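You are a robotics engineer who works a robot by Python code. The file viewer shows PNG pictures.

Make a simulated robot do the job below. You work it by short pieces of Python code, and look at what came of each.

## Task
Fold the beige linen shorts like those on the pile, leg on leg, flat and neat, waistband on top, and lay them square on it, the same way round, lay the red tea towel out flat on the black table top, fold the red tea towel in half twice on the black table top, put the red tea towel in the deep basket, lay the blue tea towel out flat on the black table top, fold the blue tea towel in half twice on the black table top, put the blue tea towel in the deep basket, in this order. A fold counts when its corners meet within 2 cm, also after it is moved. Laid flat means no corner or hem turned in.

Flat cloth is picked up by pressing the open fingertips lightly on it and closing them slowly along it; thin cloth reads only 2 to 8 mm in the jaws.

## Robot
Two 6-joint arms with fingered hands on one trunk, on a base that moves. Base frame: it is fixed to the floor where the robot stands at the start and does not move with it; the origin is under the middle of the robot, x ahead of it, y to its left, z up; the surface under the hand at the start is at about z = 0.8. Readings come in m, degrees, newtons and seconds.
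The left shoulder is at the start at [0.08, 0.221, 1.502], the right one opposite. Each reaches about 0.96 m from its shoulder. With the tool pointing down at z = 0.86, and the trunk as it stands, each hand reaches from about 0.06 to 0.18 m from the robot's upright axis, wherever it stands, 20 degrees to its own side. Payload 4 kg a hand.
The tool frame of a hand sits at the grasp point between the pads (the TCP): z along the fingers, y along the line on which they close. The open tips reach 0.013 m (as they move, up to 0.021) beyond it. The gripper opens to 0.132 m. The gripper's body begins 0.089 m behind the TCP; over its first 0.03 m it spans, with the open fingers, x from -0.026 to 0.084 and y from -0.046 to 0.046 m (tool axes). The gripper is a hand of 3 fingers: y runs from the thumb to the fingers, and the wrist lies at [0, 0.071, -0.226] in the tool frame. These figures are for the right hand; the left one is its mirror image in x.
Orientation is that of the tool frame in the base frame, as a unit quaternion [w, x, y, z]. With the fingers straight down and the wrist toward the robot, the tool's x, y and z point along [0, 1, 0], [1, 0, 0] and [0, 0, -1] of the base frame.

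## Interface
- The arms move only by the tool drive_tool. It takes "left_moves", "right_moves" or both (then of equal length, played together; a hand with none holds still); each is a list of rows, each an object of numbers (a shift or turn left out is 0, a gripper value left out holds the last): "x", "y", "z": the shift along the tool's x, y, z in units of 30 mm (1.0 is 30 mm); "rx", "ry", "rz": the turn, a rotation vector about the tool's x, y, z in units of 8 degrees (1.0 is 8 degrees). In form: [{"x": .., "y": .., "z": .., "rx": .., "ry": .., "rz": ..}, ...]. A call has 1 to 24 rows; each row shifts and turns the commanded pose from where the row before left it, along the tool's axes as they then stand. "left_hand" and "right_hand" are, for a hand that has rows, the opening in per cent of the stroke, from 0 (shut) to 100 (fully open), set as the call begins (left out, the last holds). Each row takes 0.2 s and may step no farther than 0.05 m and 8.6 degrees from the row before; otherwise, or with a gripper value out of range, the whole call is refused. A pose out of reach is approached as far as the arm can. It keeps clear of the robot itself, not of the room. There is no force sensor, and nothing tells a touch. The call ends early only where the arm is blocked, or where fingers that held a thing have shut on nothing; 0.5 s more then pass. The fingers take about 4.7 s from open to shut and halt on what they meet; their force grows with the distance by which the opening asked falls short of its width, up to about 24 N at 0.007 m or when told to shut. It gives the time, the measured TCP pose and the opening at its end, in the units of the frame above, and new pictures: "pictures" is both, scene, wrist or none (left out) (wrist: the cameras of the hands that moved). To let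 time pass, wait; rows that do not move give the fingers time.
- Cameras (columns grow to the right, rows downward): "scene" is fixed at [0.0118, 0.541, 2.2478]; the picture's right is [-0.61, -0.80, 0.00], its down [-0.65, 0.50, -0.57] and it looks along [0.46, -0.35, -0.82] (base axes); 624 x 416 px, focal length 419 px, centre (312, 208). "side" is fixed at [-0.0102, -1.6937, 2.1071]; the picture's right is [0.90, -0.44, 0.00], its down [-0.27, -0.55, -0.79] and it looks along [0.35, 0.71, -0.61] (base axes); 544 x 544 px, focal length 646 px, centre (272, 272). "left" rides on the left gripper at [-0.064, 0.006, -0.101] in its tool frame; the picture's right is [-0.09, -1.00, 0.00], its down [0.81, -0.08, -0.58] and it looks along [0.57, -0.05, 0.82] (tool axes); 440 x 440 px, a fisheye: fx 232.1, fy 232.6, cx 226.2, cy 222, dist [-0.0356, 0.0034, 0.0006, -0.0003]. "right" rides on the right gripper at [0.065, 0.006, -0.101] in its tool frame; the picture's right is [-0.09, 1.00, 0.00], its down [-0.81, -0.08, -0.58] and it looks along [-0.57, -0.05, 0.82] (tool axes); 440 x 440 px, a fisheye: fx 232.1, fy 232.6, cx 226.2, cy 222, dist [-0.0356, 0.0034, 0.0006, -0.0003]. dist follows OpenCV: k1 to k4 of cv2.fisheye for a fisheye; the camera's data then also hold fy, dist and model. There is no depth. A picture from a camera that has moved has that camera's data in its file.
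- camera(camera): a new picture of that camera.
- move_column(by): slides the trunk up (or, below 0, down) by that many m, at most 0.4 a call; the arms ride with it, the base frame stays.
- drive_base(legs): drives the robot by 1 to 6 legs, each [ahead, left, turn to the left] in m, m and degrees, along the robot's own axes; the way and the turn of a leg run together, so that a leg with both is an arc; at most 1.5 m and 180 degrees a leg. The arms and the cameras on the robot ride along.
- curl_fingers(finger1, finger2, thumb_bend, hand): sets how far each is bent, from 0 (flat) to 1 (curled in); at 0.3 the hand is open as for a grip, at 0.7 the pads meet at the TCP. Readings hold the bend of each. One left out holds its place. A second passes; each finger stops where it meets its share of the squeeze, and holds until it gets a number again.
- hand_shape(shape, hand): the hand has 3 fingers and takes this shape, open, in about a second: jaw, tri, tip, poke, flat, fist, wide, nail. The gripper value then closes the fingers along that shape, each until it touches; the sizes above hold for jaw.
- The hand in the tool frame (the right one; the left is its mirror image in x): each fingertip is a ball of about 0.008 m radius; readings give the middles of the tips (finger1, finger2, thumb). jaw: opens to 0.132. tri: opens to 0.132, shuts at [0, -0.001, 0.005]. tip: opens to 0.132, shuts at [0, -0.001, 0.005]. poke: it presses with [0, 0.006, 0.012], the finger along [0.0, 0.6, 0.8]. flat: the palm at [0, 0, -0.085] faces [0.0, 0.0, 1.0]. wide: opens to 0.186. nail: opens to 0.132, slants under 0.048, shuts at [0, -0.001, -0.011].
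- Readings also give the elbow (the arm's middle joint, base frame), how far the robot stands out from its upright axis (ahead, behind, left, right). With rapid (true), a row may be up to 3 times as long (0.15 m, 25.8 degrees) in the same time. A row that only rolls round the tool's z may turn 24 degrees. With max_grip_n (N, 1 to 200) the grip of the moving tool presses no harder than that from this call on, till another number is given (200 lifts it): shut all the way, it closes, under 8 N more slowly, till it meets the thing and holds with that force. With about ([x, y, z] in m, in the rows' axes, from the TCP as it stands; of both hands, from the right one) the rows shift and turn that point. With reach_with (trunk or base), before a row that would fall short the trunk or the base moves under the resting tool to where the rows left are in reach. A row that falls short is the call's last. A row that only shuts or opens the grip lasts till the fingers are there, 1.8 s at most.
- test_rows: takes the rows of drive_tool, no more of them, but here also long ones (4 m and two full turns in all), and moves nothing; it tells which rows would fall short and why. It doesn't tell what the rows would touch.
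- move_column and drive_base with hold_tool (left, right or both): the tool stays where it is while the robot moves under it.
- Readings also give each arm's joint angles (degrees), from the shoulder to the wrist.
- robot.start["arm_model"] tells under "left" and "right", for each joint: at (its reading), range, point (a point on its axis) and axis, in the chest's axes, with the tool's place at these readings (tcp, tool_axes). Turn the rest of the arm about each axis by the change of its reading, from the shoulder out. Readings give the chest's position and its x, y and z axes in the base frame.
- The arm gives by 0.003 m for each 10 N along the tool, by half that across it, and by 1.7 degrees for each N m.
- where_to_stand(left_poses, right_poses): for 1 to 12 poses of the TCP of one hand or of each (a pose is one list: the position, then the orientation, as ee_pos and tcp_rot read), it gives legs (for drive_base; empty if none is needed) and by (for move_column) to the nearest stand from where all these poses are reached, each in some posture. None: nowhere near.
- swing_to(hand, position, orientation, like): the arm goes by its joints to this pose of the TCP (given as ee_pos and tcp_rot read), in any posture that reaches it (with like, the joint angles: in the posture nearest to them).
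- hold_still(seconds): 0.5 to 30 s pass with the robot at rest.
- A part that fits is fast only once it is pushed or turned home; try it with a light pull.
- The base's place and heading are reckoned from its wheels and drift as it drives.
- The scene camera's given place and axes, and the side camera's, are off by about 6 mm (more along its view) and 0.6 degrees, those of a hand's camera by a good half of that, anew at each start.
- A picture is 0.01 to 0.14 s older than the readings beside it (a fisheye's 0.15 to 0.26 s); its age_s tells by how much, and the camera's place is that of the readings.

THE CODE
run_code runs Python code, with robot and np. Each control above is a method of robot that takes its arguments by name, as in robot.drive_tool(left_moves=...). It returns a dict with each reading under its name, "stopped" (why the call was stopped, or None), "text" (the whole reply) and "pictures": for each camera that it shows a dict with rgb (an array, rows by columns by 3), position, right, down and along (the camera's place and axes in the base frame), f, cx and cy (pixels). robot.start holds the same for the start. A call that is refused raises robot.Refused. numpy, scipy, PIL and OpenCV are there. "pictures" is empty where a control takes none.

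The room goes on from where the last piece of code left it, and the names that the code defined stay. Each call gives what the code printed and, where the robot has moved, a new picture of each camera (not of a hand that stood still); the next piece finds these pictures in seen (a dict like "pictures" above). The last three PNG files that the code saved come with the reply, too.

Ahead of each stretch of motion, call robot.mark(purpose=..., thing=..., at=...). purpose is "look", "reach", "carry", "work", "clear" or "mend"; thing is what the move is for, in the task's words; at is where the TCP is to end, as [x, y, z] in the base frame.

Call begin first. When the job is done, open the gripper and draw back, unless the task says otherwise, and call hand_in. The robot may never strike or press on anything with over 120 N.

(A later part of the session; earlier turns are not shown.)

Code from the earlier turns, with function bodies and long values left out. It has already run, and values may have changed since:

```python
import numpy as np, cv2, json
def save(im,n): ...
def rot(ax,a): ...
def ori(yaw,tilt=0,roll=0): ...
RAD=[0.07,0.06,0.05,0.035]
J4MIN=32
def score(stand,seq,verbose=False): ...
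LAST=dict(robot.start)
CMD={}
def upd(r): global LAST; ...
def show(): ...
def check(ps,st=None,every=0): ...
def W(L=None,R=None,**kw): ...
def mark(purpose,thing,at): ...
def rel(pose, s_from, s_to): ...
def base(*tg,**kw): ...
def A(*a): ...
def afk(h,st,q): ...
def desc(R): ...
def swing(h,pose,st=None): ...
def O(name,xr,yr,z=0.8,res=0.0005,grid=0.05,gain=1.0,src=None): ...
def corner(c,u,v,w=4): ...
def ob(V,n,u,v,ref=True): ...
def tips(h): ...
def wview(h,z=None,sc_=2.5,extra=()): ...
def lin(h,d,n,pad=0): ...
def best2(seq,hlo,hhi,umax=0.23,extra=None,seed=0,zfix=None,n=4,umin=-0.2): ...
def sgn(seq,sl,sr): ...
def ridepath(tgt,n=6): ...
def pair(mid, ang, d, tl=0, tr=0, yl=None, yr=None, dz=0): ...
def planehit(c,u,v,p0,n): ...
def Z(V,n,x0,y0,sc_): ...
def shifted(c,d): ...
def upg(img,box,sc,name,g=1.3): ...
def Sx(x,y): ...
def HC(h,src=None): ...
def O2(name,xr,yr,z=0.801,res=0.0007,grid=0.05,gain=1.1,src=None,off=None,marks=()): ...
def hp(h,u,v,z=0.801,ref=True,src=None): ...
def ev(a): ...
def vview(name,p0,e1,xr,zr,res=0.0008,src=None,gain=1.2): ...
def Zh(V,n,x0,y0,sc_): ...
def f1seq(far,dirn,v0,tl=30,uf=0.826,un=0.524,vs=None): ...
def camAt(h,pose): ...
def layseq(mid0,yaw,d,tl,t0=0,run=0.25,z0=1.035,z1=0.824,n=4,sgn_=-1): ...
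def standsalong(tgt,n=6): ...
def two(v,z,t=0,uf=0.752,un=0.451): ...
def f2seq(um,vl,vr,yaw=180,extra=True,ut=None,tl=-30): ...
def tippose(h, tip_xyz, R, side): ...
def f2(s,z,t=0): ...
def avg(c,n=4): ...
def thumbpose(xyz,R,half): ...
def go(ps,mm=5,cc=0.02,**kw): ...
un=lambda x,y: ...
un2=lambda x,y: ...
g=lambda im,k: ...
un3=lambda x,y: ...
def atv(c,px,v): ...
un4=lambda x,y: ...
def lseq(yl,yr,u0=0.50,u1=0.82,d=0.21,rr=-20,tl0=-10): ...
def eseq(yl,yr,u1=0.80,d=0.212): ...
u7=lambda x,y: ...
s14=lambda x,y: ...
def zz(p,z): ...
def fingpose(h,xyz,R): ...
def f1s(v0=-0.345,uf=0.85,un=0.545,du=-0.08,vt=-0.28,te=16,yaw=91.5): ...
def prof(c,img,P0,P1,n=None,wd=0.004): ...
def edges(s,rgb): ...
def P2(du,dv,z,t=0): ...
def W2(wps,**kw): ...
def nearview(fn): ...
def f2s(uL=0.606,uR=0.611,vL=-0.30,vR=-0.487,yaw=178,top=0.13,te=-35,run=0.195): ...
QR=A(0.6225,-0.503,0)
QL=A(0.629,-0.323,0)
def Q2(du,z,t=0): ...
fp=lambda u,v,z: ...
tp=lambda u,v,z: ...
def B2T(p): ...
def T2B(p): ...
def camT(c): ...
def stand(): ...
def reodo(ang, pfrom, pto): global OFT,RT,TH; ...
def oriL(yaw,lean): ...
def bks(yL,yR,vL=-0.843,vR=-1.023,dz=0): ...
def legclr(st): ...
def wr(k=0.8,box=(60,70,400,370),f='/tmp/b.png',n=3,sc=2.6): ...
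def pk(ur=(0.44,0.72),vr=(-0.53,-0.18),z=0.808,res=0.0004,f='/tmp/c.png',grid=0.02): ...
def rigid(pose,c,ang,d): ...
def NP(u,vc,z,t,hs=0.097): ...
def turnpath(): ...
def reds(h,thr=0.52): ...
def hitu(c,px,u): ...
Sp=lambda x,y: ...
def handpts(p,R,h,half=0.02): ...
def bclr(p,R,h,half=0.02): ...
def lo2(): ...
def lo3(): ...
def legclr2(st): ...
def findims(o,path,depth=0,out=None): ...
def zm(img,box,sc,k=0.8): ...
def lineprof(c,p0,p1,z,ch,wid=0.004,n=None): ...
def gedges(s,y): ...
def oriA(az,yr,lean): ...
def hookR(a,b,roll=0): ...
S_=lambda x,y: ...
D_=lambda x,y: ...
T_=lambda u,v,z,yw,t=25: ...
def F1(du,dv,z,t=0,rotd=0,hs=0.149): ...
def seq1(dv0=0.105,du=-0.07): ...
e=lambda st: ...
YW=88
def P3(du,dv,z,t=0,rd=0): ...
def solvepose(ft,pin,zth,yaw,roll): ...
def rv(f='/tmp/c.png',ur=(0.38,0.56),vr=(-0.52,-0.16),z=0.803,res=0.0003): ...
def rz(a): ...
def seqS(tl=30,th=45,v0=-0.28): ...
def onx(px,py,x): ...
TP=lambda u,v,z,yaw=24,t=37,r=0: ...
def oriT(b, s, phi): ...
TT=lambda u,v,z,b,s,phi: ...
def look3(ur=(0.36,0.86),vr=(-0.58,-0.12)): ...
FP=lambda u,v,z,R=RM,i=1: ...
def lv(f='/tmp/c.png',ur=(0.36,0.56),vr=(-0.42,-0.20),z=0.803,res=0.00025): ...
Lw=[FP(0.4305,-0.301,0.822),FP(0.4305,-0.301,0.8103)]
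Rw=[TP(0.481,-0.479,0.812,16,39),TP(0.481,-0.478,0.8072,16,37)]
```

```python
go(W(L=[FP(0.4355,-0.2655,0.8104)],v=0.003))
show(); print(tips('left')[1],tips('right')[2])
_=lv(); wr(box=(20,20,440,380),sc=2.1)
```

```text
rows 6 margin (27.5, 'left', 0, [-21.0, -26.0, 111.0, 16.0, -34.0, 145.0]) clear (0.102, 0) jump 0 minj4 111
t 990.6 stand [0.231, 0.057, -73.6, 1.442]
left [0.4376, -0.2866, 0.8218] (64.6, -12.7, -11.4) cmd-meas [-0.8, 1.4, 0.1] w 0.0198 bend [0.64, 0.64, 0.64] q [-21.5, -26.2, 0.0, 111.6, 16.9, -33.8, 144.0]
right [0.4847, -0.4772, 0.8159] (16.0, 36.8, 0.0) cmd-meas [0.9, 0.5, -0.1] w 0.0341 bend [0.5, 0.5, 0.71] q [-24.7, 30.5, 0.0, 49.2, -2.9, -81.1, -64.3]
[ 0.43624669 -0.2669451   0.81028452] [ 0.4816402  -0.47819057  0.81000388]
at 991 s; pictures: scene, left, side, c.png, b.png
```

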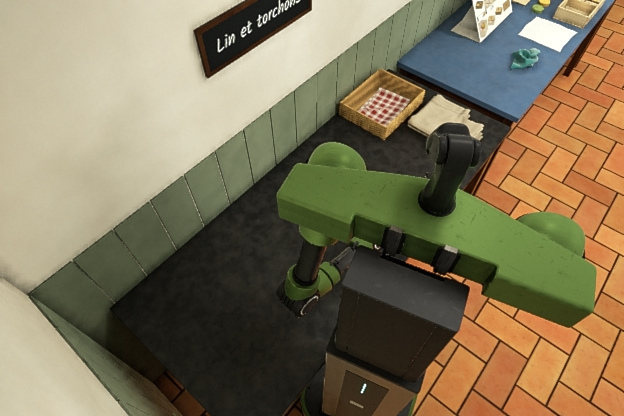

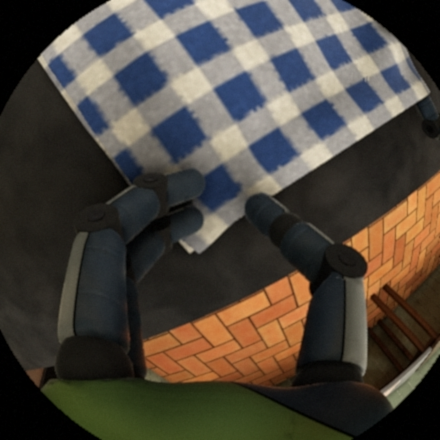

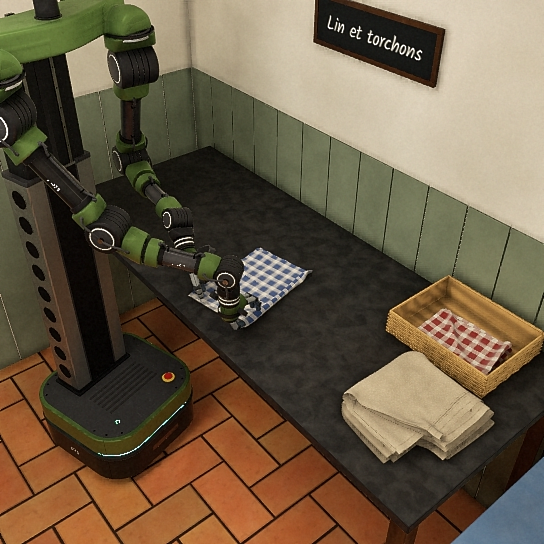

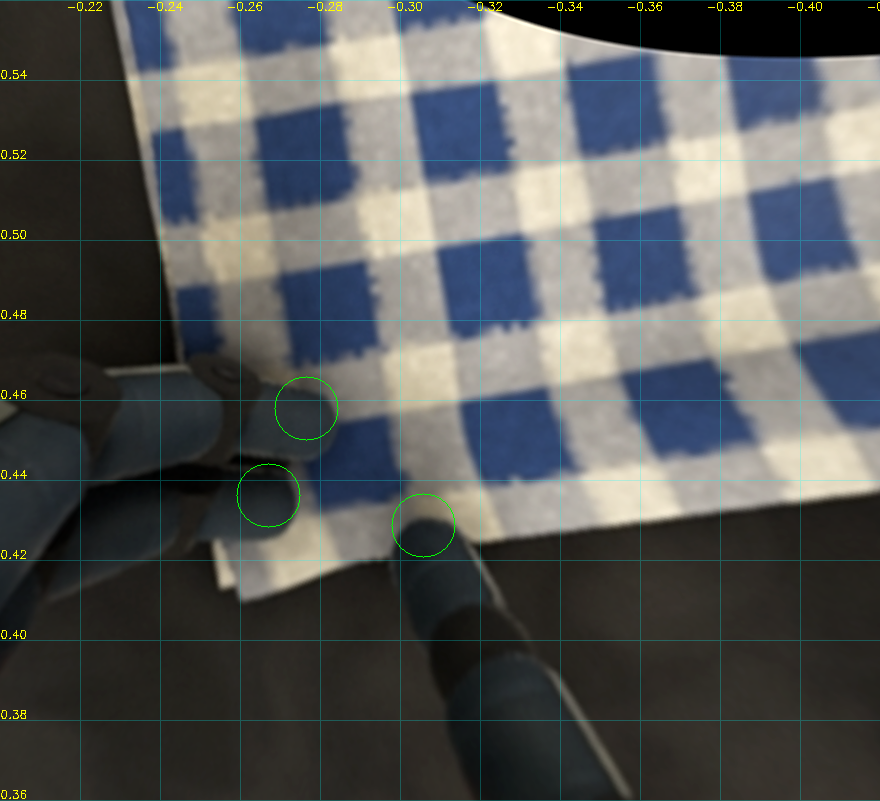

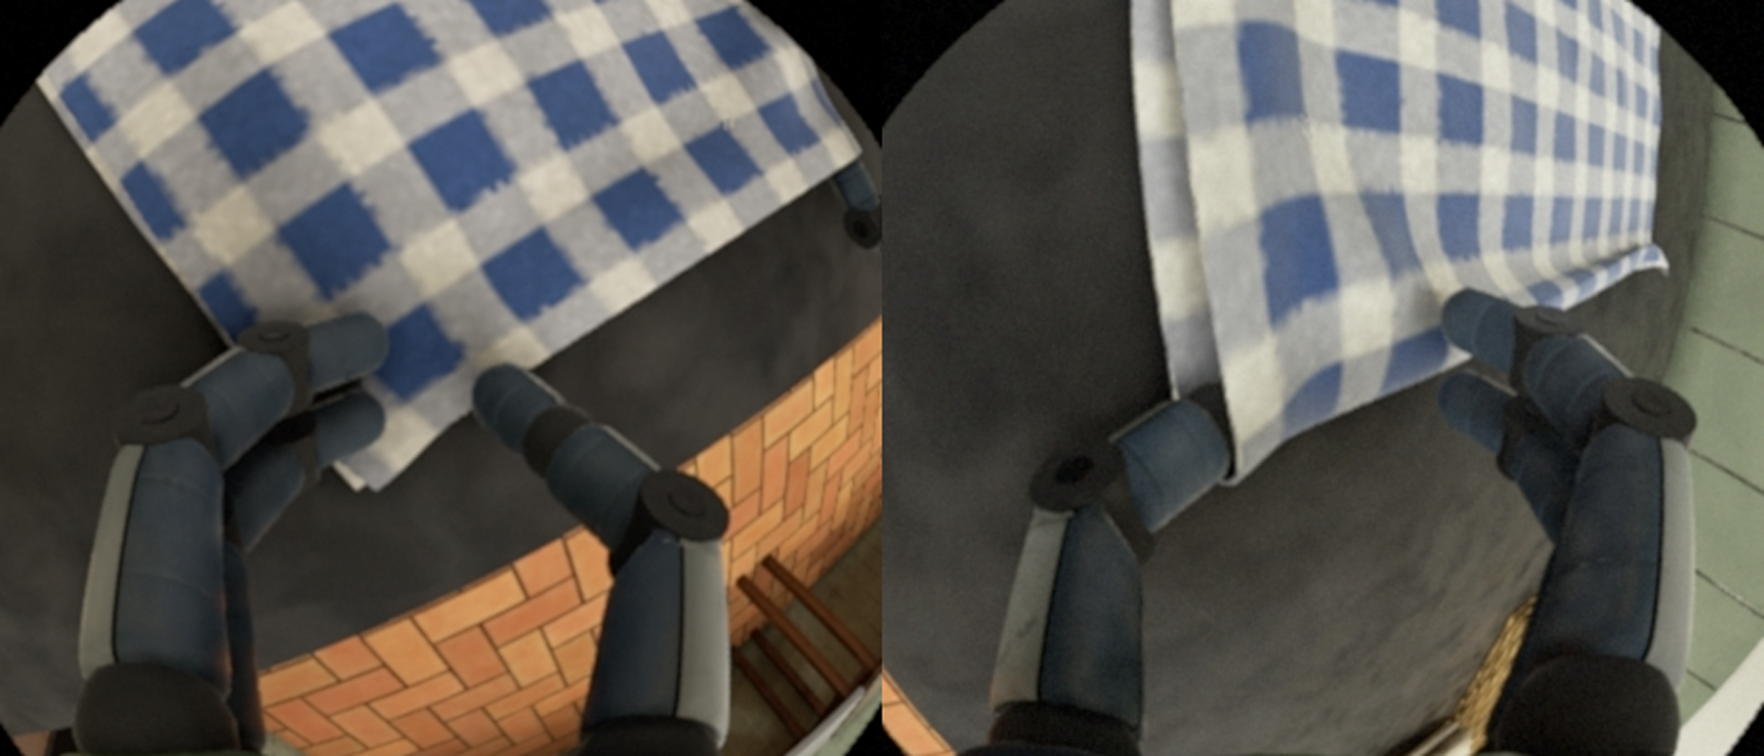

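```python
Rw=[TP(0.480,-0.473,0.8115,16,38),TP(0.462,-0.478,0.8115,16,38),TP(0.430,-0.487,0.8125,16,38),TP(0.418,-0.490,0.835,16,36)]
mark('clear',"blue tea towel",Rw[-1][0])
go(W(R=Rw,v=0.008))
show()
look3()
```

```text
rows 13 margin (25.4, 'right', 12, [-20.0, 23.0, 65.0, -3.0, -90.0, -70.0]) clear (0.108, 0) jump 2 minj4 50
t 993.7 stand [0.231, 0.057, -73.6, 1.442]
left [0.4374, -0.2857, 0.822] (64.5, -12.4, -11.4) cmd-meas [-0.6, 0.5, -0.1] w 0.0203 bend [0.64, 0.63, 0.64] q [-21.5, -26.3, 0.0, 111.7, 16.9, -34.0, 144.1]
right [0.4228, -0.4894, 0.8433] (16.0, 36.2, -0.1) cmd-meas [-0.0, 0.8, 0.2] w 0.036 bend [0.5, 0.5, 0.7] q [-19.0, 23.2, 0.0, 65.7, -3.6, -90.0, -70.4]
at 994 s; pictures: scene, right, side, a.png, b.png
```

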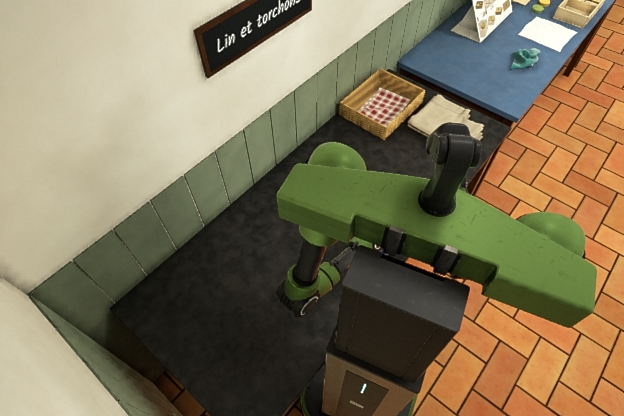

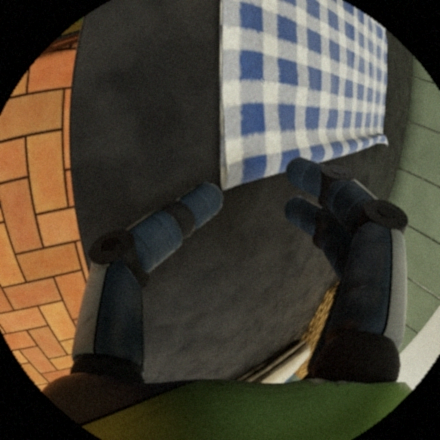

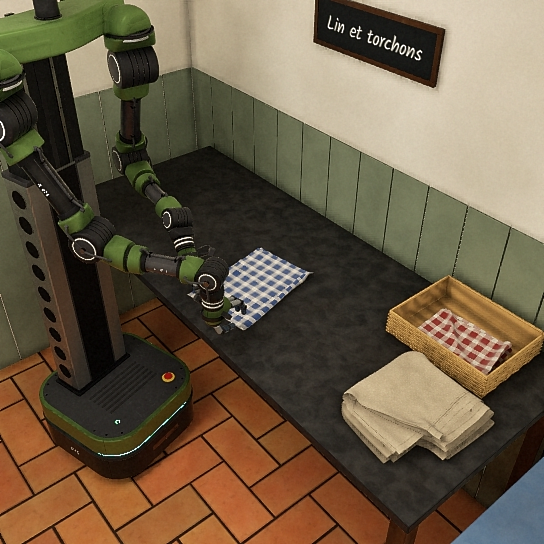

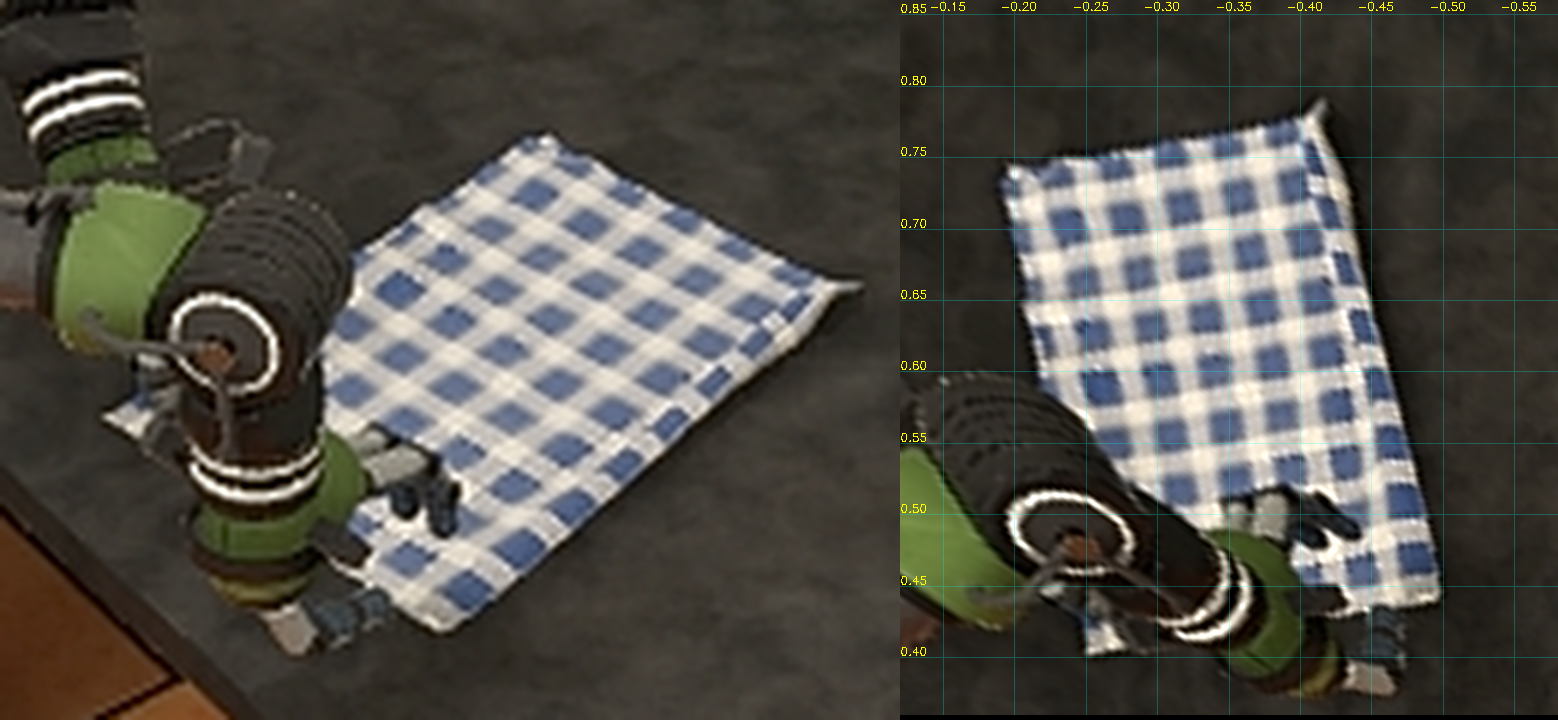

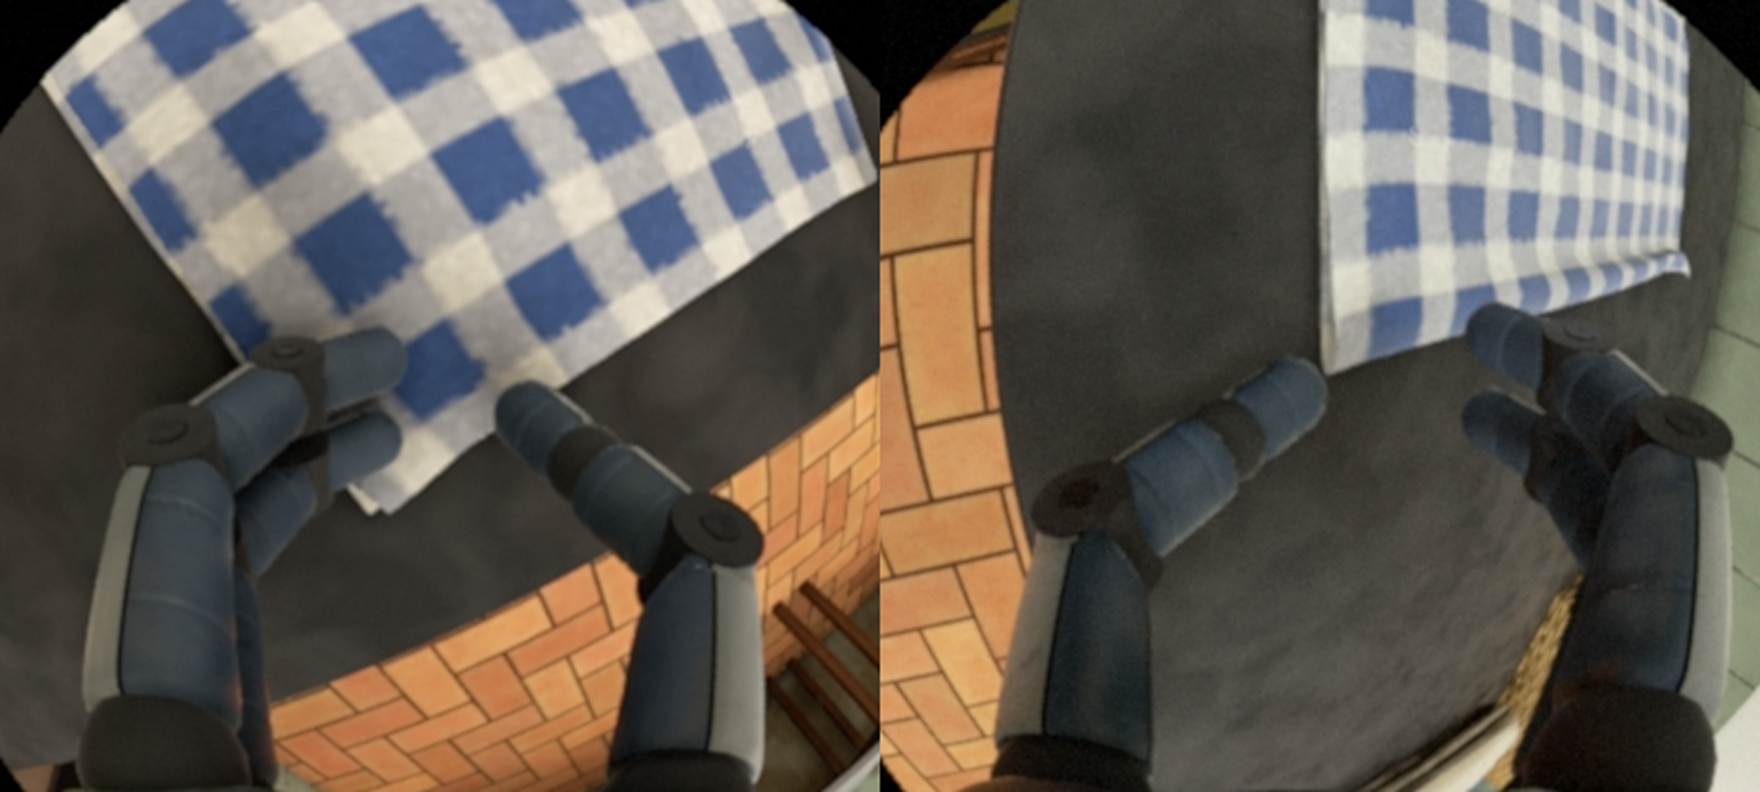

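```python
p,R=CMD['left']
mark('clear',"blue tea towel",p+A(0.02,-0.01,0.07))
go(W(L=[(p+A(0,0,0.012),R),(p+A(0.03,-0.015,0.075),ori(68,-5,-4))],v=0.02))
show()
for c in('side','left','right'): seen[c]=avg(c,5)
save(np.hstack([O2('side',(0.36,0.84),(-0.54,-0.14),z=0.803,res=0.0006,grid=0.05),O2('left',(0.36,0.84),(-0.54,-0.14),z=0.803,res=0.0006,grid=0.05)]),'/tmp/a.png')
print(QL,QR,YW); print(J4MIN)
```

```text
rows 6 margin (22.6, 'left', 5, [-12.0, -20.0, 123.0, 18.0, -61.0, 149.0]) clear (0.114, 5) jump 8 minj4 114
t 995.4 stand [0.231, 0.057, -73.6, 1.442]
left [0.4677, -0.3009, 0.8957] (68.2, -4.9, -4.0) cmd-meas [-0.9, 0.7, 1.2] w 0.0206 bend [0.64, 0.63, 0.64] q [-12.4, -19.2, 0.0, 122.1, 17.6, -61.0, 149.6]
right [0.4229, -0.4895, 0.8432] (16.1, 36.2, -0.1) cmd-meas [-0.2, 0.9, 0.3] w 0.036 bend [0.5, 0.5, 0.7] q [-19.0, 23.1, 0.0, 65.8, -3.6, -90.0, -70.4]
[ 0.629 -0.323  0.   ] [ 0.6225 -0.503   0.    ] 88
32
at 995 s; pictures: scene, left, side, a.png
```

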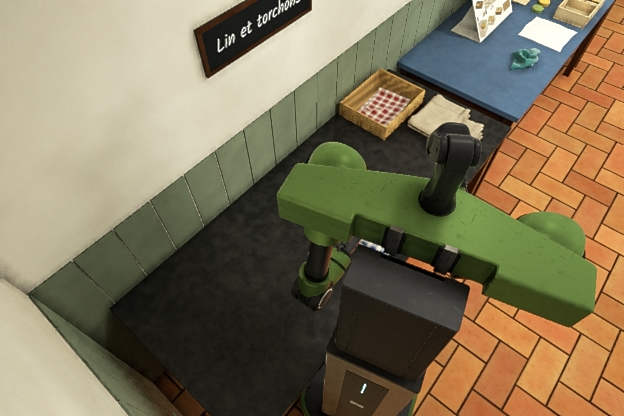

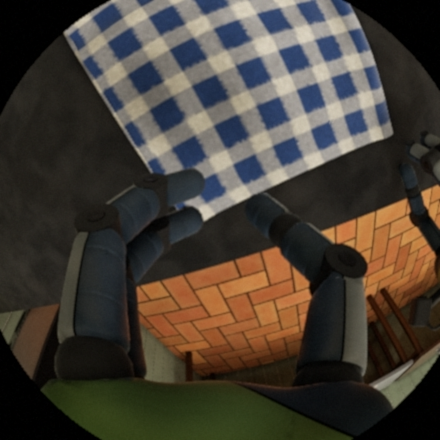

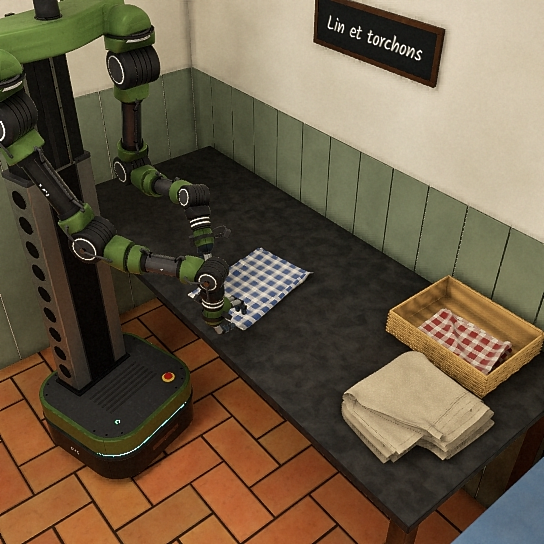

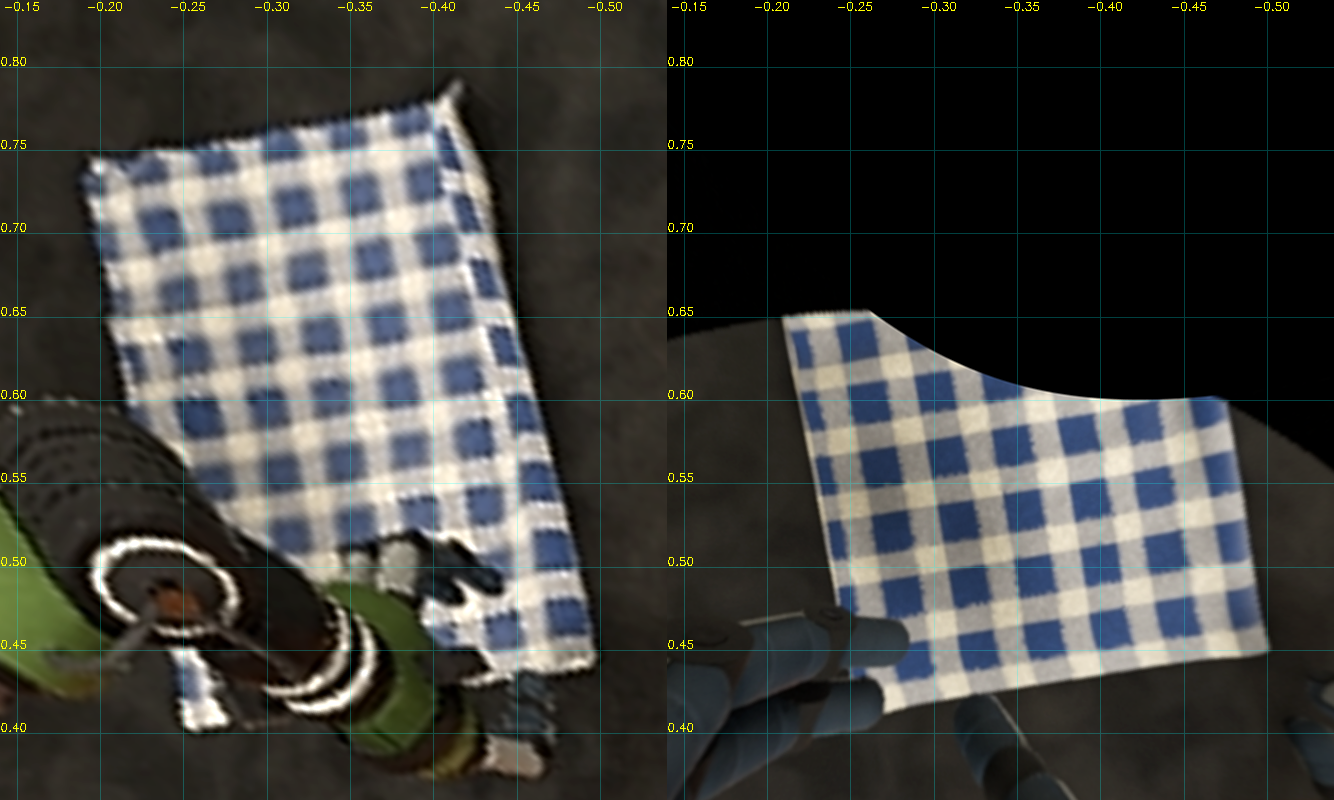

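```python
RT_=ori(92,12)
ft_=np.array(LAST['left_fingertips'])[2]
TH_=lambda u,v,z:(A(u,v,z)-RT_@ft_,RT_)
mark('work',"blue tea towel's first fold",TH_(0.758,-0.455,0.813)[0])
go(W(L=[(A(0.66,-0.335,0.885),ori(82,5)),TH_(0.745,-0.382,0.835),TH_(0.748,-0.392,0.8135)],v=0.04))
go(W(L=[TH_(0.754,-0.425,0.8132),TH_(0.759,-0.450,0.814),TH_(0.761,-0.460,0.828),TH_(0.755,-0.45,0.865)],v=0.012))
show()
look3()
save(O2('left',(0.62,0.84),(-0.50,-0.14),z=0.803,res=0.0003,grid=0.02,src={'left':avg('left',4)}),'/tmp/c.png')
```

```text
rows 10 margin (24.9, 'left', 0, [-8.0, -19.0, 122.0, 19.0, -63.0, 147.0]) clear (0.125, 0) jump 9 minj4 75
rows 12 margin (24.5, 'left', 11, [16.0, 24.0, 71.0, 14.0, -71.0, 148.0]) clear (0.267, 2) jump 3 minj4 59
t 1001.7 stand [0.231, 0.057, -73.6, 1.442]
left [0.7546, -0.4319, 0.8718] (91.9, 12.1, 0.1) cmd-meas [-0.5, 1.2, 1.5] w 0.0205 bend [0.64, 0.63, 0.64] q [15.7, 24.4, 0.0, 70.7, 14.6, -71.0, 147.8]
right [0.4233, -0.4896, 0.843] (16.1, 36.2, -0.1) cmd-meas [-0.6, 0.9, 0.5] w 0.036 bend [0.5, 0.5, 0.7] q [-19.0, 23.0, 0.0, 66.2, -3.6, -90.1, -70.3]
at 1002 s; pictures: scene, left, side, a.png, b.png, c.png
```

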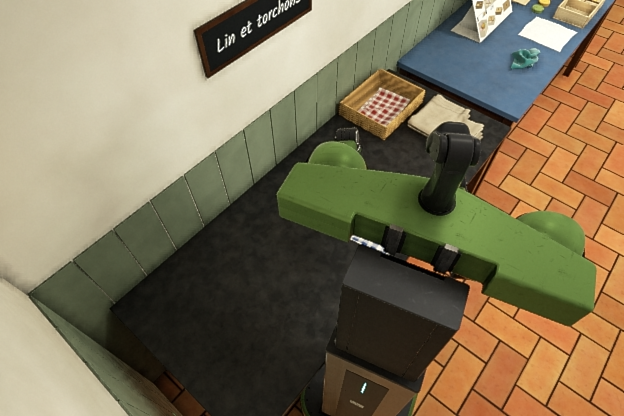

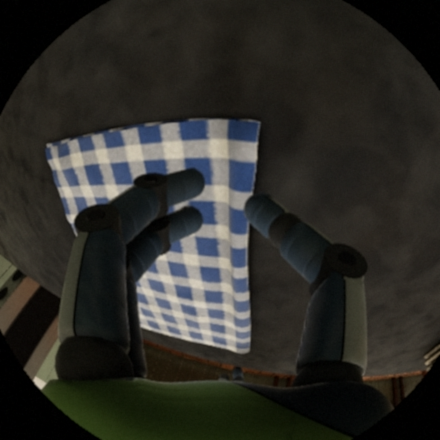

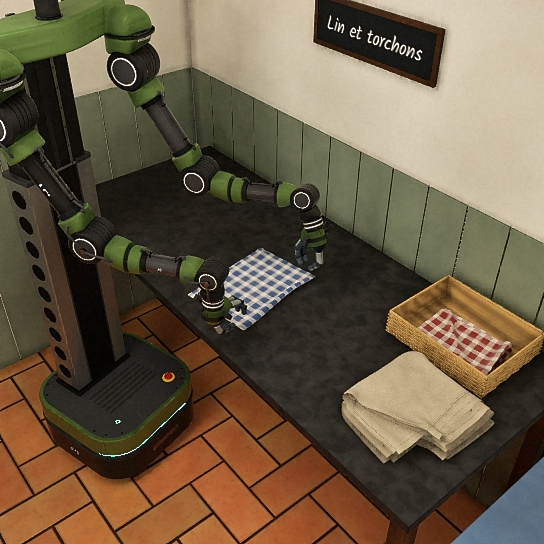

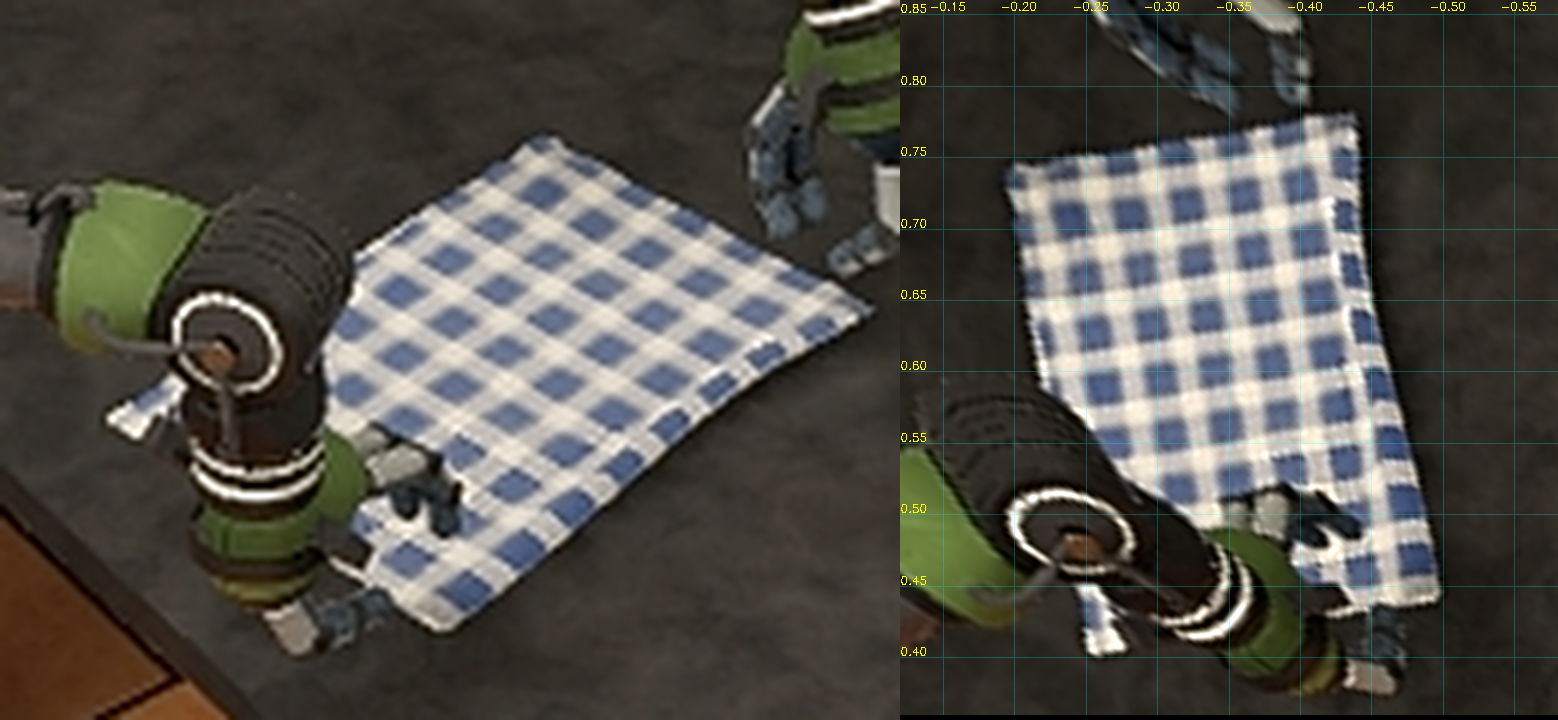

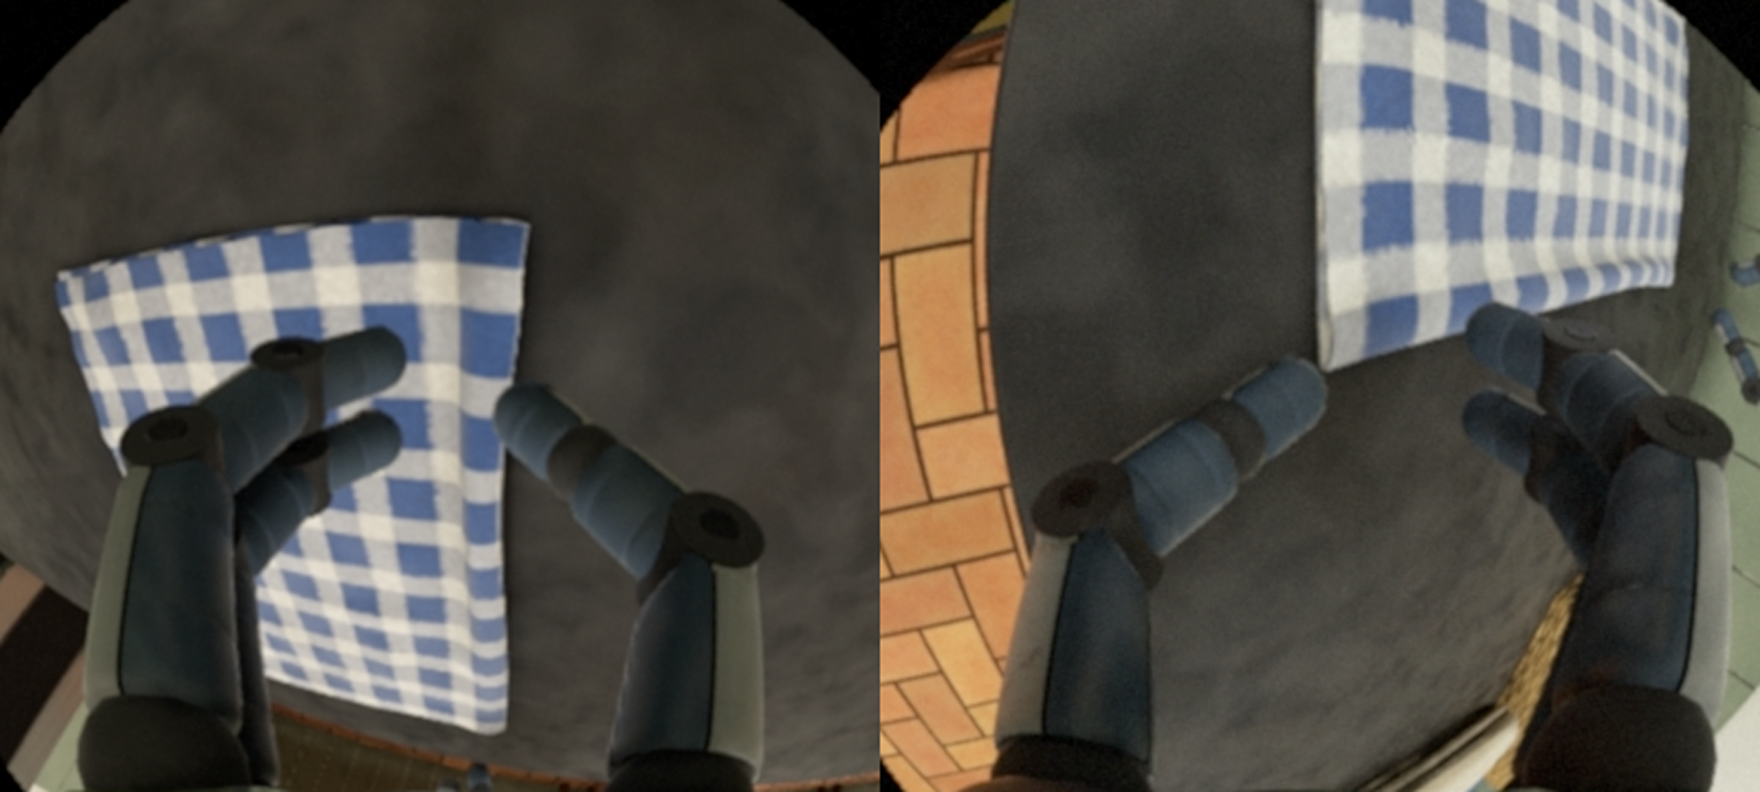

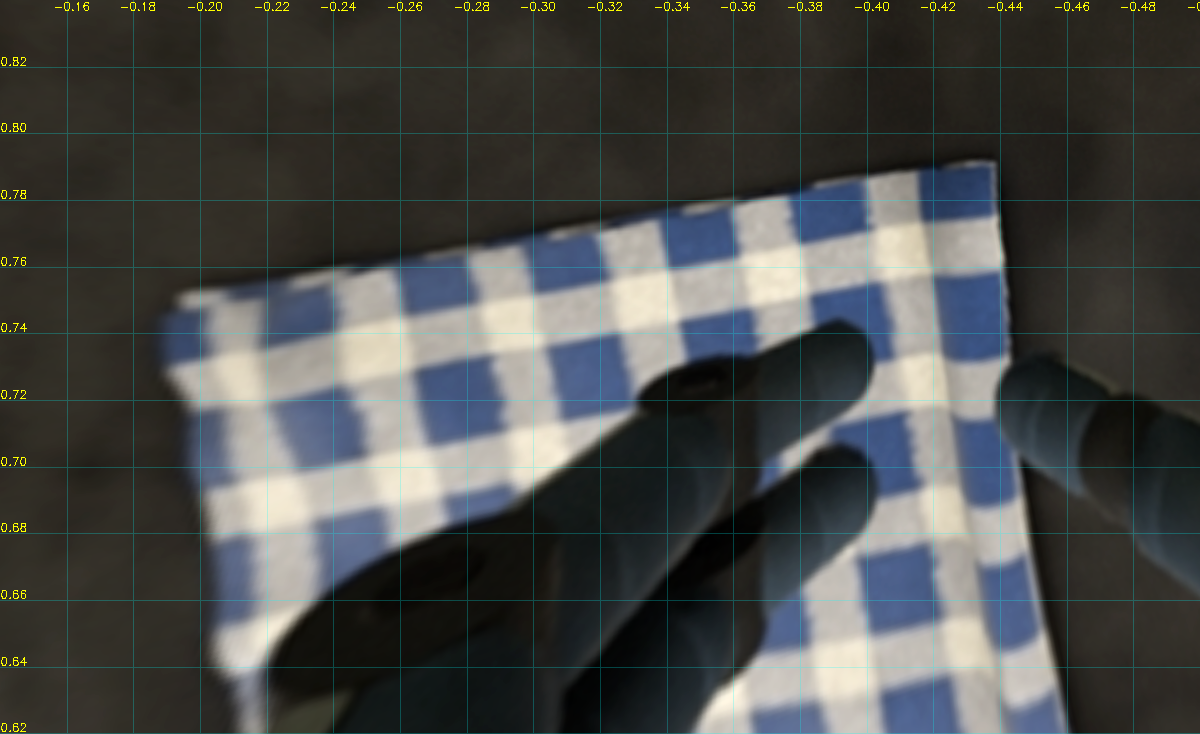

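```python
QL=A(0.5795,-0.2595,0); QR=A(0.603,-0.436,0); YW=189.3
def H2(u,vc,z,t=0,yaw=180,hs=0.089):
    d=rot('z',yaw-180)@A(0,hs,0)
    return (A(u,vc,z)+d,ori(yaw,t)),(A(u,vc,z)-d,ori(yaw,t))
def seq2(uh,vc):
    return [Q2(0,0.8138),H2(uh,vc,0.984),H2(uh-0.075,vc,0.948,-10),H2(uh-0.203,vc,0.830,-38)]
for uh,vc in((0.72,-0.35),(0.66,-0.35),(0.63,-0.38),(0.63,-0.32)):
    sq=seq2(uh,vc); s1=sgn(sq,1,-1)
    b=best2(sq,25,65,0.22,extra=lambda st:s1(st)+max(0,0.04-legclr(st))*500,n=3); print(uh,vc,b)
    score(b[0],sq,True)
```

```text
0.72 -0.35 ((0.214, -0.638, 48.0, 1.572), 15.4)
{'left': [-27.0, 16.0, 47.0, 18.0, -26.0, 154.0], 'right': [-22.0, -8.0, 77.0, -42.0, -56.0, -99.0]} clr 0.054
{'left': [-31.0, 32.0, 53.0, 15.0, -48.0, 157.0], 'right': [-5.0, -4.0, 102.0, -32.0, -74.0, -125.0]} clr 0.050
{'left': [-27.0, 13.0, 73.0, 25.0, -41.0, 147.0], 'right': [-22.0, -12.0, 102.0, -48.0, -75.0, -103.0]} clr 0.046
{'left': [-10.0, -3.0, 57.0, 115.0, -41.0, 48.0], 'right': [-63.0, 2.0, 51.0, -67.0, -99.0, -49.0]} clr 0.039
0.66 -0.35 ((0.141, -0.65, 35.5, 1.56), 13.2)
{'left': [-16.0, 19.0, 45.0, 15.0, -26.0, 159.0], 'right': [-24.0, 6.0, 64.0, -40.0, -49.0, -109.0]} clr 0.055
{'left': [-18.0, 24.0, 67.0, 14.0, -54.0, 158.0], 'right': [-18.0, 6.0, 92.0, -32.0, -75.0, -125.0]} clr 0.050
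{'left': [-13.0, 7.0, 83.0, 24.0, -45.0, 148.0], 'right': [-32.0, -2.0, 94.0, -47.0, -74.0, -106.0]} clr 0.045
{'left': [6.0, -10.0, 66.0, 109.0, -43.0, 54.0], 'right': [-67.0, 8.0, 45.0, -73.0, -92.0, -52.0]} clr 0.033
0.63 -0.38 ((0.116, -0.67, 29.2, 1.557), 12.2)
{'left': [-8.0, 20.0, 44.0, 17.0, -26.0, 155.0], 'right': [-28.0, 16.0, 50.0, -42.0, -46.0, -107.0]} clr 0.054
{'left': [-12.0, 18.0, 77.0, 13.0, -57.0, 160.0], 'right': [-24.0, 9.0, 90.0, -32.0, -75.0, -125.0]} clr 0.050
{'left': [-7.0, 2.0, 90.0, 23.0, -47.0, 149.0], 'right': [-38.0, 0.0, 92.0, -47.0, -74.0, -107.0]} clr 0.045
{'left': [15.0, -15.0, 71.0, 107.0, -45.0, 54.0], 'right': [-71.0, 10.0, 44.0, -74.0, -91.0, -53.0]} clr 0.031
0.63 -0.32 ((0.175, -0.624, 45.1, 1.566), 10.5)
{'left': [-27.0, 20.0, 43.0, 13.0, -24.0, 161.0], 'right': [-17.0, -6.0, 77.0, -41.0, -52.0, -106.0]} clr 0.056
{'left': [-25.0, 21.0, 72.0, 16.0, -56.0, 155.0], 'right': [-16.0, -4.0, 104.0, -35.0, -80.0, -118.0]} clr 0.047
{'left': [-19.0, 4.0, 85.0, 27.0, -46.0, 143.0], 'right': [-35.0, -10.0, 101.0, -49.0, -83.0, -97.0]} clr 0.040
{'left': [4.0, -10.0, 65.0, 105.0, -50.0, 54.0], 'right': [-72.0, 9.0, 43.0, -63.0, -102.0, -46.0]} clr 0.026
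at 1002 s; pictures: none, as the robot has not moved
```

```python
red=[H2(0.626,-0.413,0.8138,0,179,0.09),H2(0.751,-0.413,0.984,0,179,0.09),H2(0.676,-0.413,0.948,-10,179,0.09),H2(0.548,-0.413,0.83,-38,179,0.09)]
print(score((0.12,-0.76,38,1.452),red,True))
for uh,vc in((0.72,-0.35),(0.66,-0.35),(0.66,-0.40)):
    sq=seq2(uh,vc); s1=sgn(sq,1,-1)
    b=best2(sq,20,60,0.22,extra=lambda st:s1(st)+max(0,0.04-legclr(st))*500,n=3,zfix=1.442); print(uh,vc,b)
    score(b[0],sq,True)
print(RAD)
```

```text
{'left': [-15.0, 30.0, 47.0, 22.0, -42.0, 144.0], 'right': [-21.0, 10.0, 77.0, -36.0, -69.0, -113.0]} clr 0.046
{'left': [-19.0, 55.0, 31.0, 16.0, -49.0, 154.0], 'right': [-9.0, 24.0, 86.0, -29.0, -82.0, -135.0]} clr 0.050
{'left': [-16.0, 29.0, 69.0, 22.0, -53.0, 151.0], 'right': [-19.0, 12.0, 95.0, -41.0, -79.0, -124.0]} clr 0.045
{'left': [-3.0, 1.0, 75.0, 87.0, -35.0, 84.0], 'right': [-47.0, 3.0, 73.0, -79.0, -84.0, -77.0]} clr 0.029
-0.583143682768771
0.72 -0.35 ((0.135, -0.683, 47.0, 1.442), 11.0)
{'left': [-24.0, 23.0, 60.0, 12.0, -45.0, 161.0], 'right': [-14.0, -2.0, 93.0, -33.0, -68.0, -122.0]} clr 0.052
{'left': [-28.0, 50.0, 43.0, 14.0, -55.0, 157.0], 'right': [-1.0, 13.0, 104.0, -29.0, -88.0, -138.0]} clr 0.049
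{'left': [-24.0, 27.0, 74.0, 21.0, -56.0, 153.0], 'right': [-14.0, 1.0, 110.0, -42.0, -84.0, -125.0]} clr 0.044
{'left': [-11.0, -1.0, 80.0, 85.0, -35.0, 88.0], 'right': [-48.0, -5.0, 84.0, -77.0, -93.0, -78.0]} clr 0.028
0.66 -0.35 ((0.12, -0.662, 57.1, 1.442), 10.4)
{'left': [-36.0, 34.0, 43.0, 12.0, -38.0, 162.0], 'right': [2.0, -9.0, 101.0, -30.0, -65.0, -127.0]} clr 0.054
{'left': [-38.0, 47.0, 48.0, 14.0, -58.0, 157.0], 'right': [8.0, 1.0, 119.0, -29.0, -91.0, -139.0]} clr 0.048
{'left': [-34.0, 26.0, 77.0, 21.0, -57.0, 153.0], 'right': [-8.0, -11.0, 122.0, -44.0, -87.0, -122.0]} clr 0.044
{'left': [-20.0, -2.0, 81.0, 84.0, -36.0, 88.0], 'right': [-51.0, -12.0, 91.0, -74.0, -104.0, -75.0]} clr 0.026
0.66 -0.4 ((0.105, -0.705, 49.1, 1.442), 11.7)
{'left': [-25.0, 33.0, 44.0, 15.0, -39.0, 157.0], 'right': [-10.0, 2.0, 89.0, -32.0, -66.0, -124.0]} clr 0.052
{'left': [-32.0, 42.0, 56.0, 13.0, -61.0, 160.0], 'right': [1.0, 6.0, 113.0, -29.0, -90.0, -139.0]} clr 0.050
{'left': [-28.0, 22.0, 82.0, 19.0, -58.0, 156.0], 'right': [-14.0, -6.0, 117.0, -43.0, -85.0, -124.0]} clr 0.046
{'left': [-14.0, -6.0, 85.0, 84.0, -34.0, 88.0], 'right': [-53.0, -10.0, 89.0, -75.0, -99.0, -76.0]} clr 0.029
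[0.07, 0.06, 0.05, 0.035]
at 1002 s; pictures: none, as the robot has not moved
```

```python
ST=(0.105,-0.705,49.0,1.442)
hov=Q2(0,0.915)
preL,preR=[rel(p,ST,stand()) for p in hov]
print(preL[0],desc(preL[1]),preR[0],desc(preR[1]))
pl,Rl=CMD['left']; pr,Rr=CMD['right']
Lw=[(A(0.62,-0.53,0.93),ori(80,5)),preL]
Rw=[(A(0.36,-0.50,0.90),ori(40,18)),preR]
ps=W(L=Lw,R=Rw,v=0.045)
check(ps,every=3)
keep_=dict(CMD); CMD['left'],CMD['right']=preL,preR
ridepath(ST[:3],8)
CMD.update(keep_)
```

```text
[ 0.35034976 -0.58316561  0.915     ] (66.7, 0.0, 0.0) [ 0.18899579 -0.5078702   0.915     ] (66.7, 0.0, 0.0)
0 {'left': [15.0, 25.0, 71.0, 15.0, -72.0, 148.0], 'right': [-20.0, 24.0, 66.0, -6.0, -91.0, -72.0]} 0.259
3 {'left': [4.0, 27.0, 75.0, 16.0, -72.0, 151.0], 'right': [-21.0, 23.0, 76.0, -19.0, -98.0, -91.0]} 0.169
6 {'left': [-8.0, 26.0, 75.0, 15.0, -68.0, 155.0], 'right': [-19.0, 16.0, 89.0, -28.0, -94.0, -110.0]} 0.098
9 {'left': [-21.0, 28.0, 70.0, 12.0, -61.0, 161.0], 'right': [-13.0, 7.0, 101.0, -30.0, -85.0, -127.0]} 0.061
11 {'left': [-25.0, 30.0, 67.0, 11.0, -58.0, 163.0], 'right': [-10.0, 3.0, 104.0, -29.0, -81.0, -133.0]} 0.051
rows 12 margin (8.9, 'left', 11, [-25.0, 30.0, 67.0, 11.0, -58.0, 163.0]) clear (0.051, 11) jump 7 minj4 66
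[0.23, 0.06, -73.6, 1.44] [[0.35, -0.583, 0.915], [0.189, -0.508, 0.915]]
[0.13, 0.0, -58.27, 1.44] [[0.411, -0.582, 0.915], [0.235, -0.552, 0.915]]
[0.04, -0.08, -42.95, 1.44] [[0.468, -0.565, 0.915], [0.291, -0.583, 0.915]]
[-0.02, -0.17, -27.62, 1.44] [[0.52, -0.533, 0.915], [0.353, -0.597, 0.915]]
[-0.06, -0.29, -12.3, 1.44] [[0.561, -0.489, 0.915], [0.417, -0.595, 0.915]]
[-0.06, -0.4, 3.03, 1.44] [[0.589, -0.436, 0.915], [0.478, -0.575, 0.915]]
[-0.03, -0.52, 18.35, 1.44] [[0.602, -0.377, 0.915], [0.532, -0.541, 0.915]]
[0.02, -0.62, 33.67, 1.44] [[0.598, -0.317, 0.915], [0.574, -0.493, 0.915]]
[0.1, -0.71, 49.0, 1.44] [[0.579, -0.26, 0.915], [0.603, -0.436, 0.915]]
at 1002 s; pictures: none, as the robot has not moved
```

```python
mark('reach',"blue tea towel's middle",(hov[0][0]+hov[1][0])/2)
go(ps,lh=28,rh=28,max_grip_n=18)
base(ST[:3])
show()
for c in('side','left','right','scene'): seen[c]=avg(c,4)
ur,vr=(0.36,0.84),(-0.56,-0.14)
save(np.hstack([O2(c,ur,vr,z=0.803,res=0.0007,grid=0.05) for c in('left','right','side')]),'/tmp/a.png')
```

```text
rows 12 margin (8.9, 'left', 11, [-25.0, 30.0, 67.0, 11.0, -58.0, 163.0]) clear (0.051, 11) jump 7 minj4 66
legs [[0.0481, -0.9403, 122.6]] -> [0.123, -0.71, 49.7, 1.442]
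t 1011.3 stand [0.123, -0.71, 49.7, 1.442]
left [0.5994, -0.2607, 0.9144] (-170.3, 0.1, 0.2) cmd-meas [0.0, 0.0, 0.0] w 0.0362 bend [0.59, 0.59, 0.59] q [-25.5, 30.5, 0.0, 66.3, 10.9, -58.2, 163.2]
right [0.6238, -0.438, 0.9144] (-170.5, -0.0, -0.2) cmd-meas [0.0, 0.0, 0.0] w 0.037 bend [0.59, 0.59, 0.59] q [-9.2, 3.4, 0.0, 104.8, -29.6, -80.7, -133.1]
at 1011 s; pictures: scene, right, left, side, a.png
```

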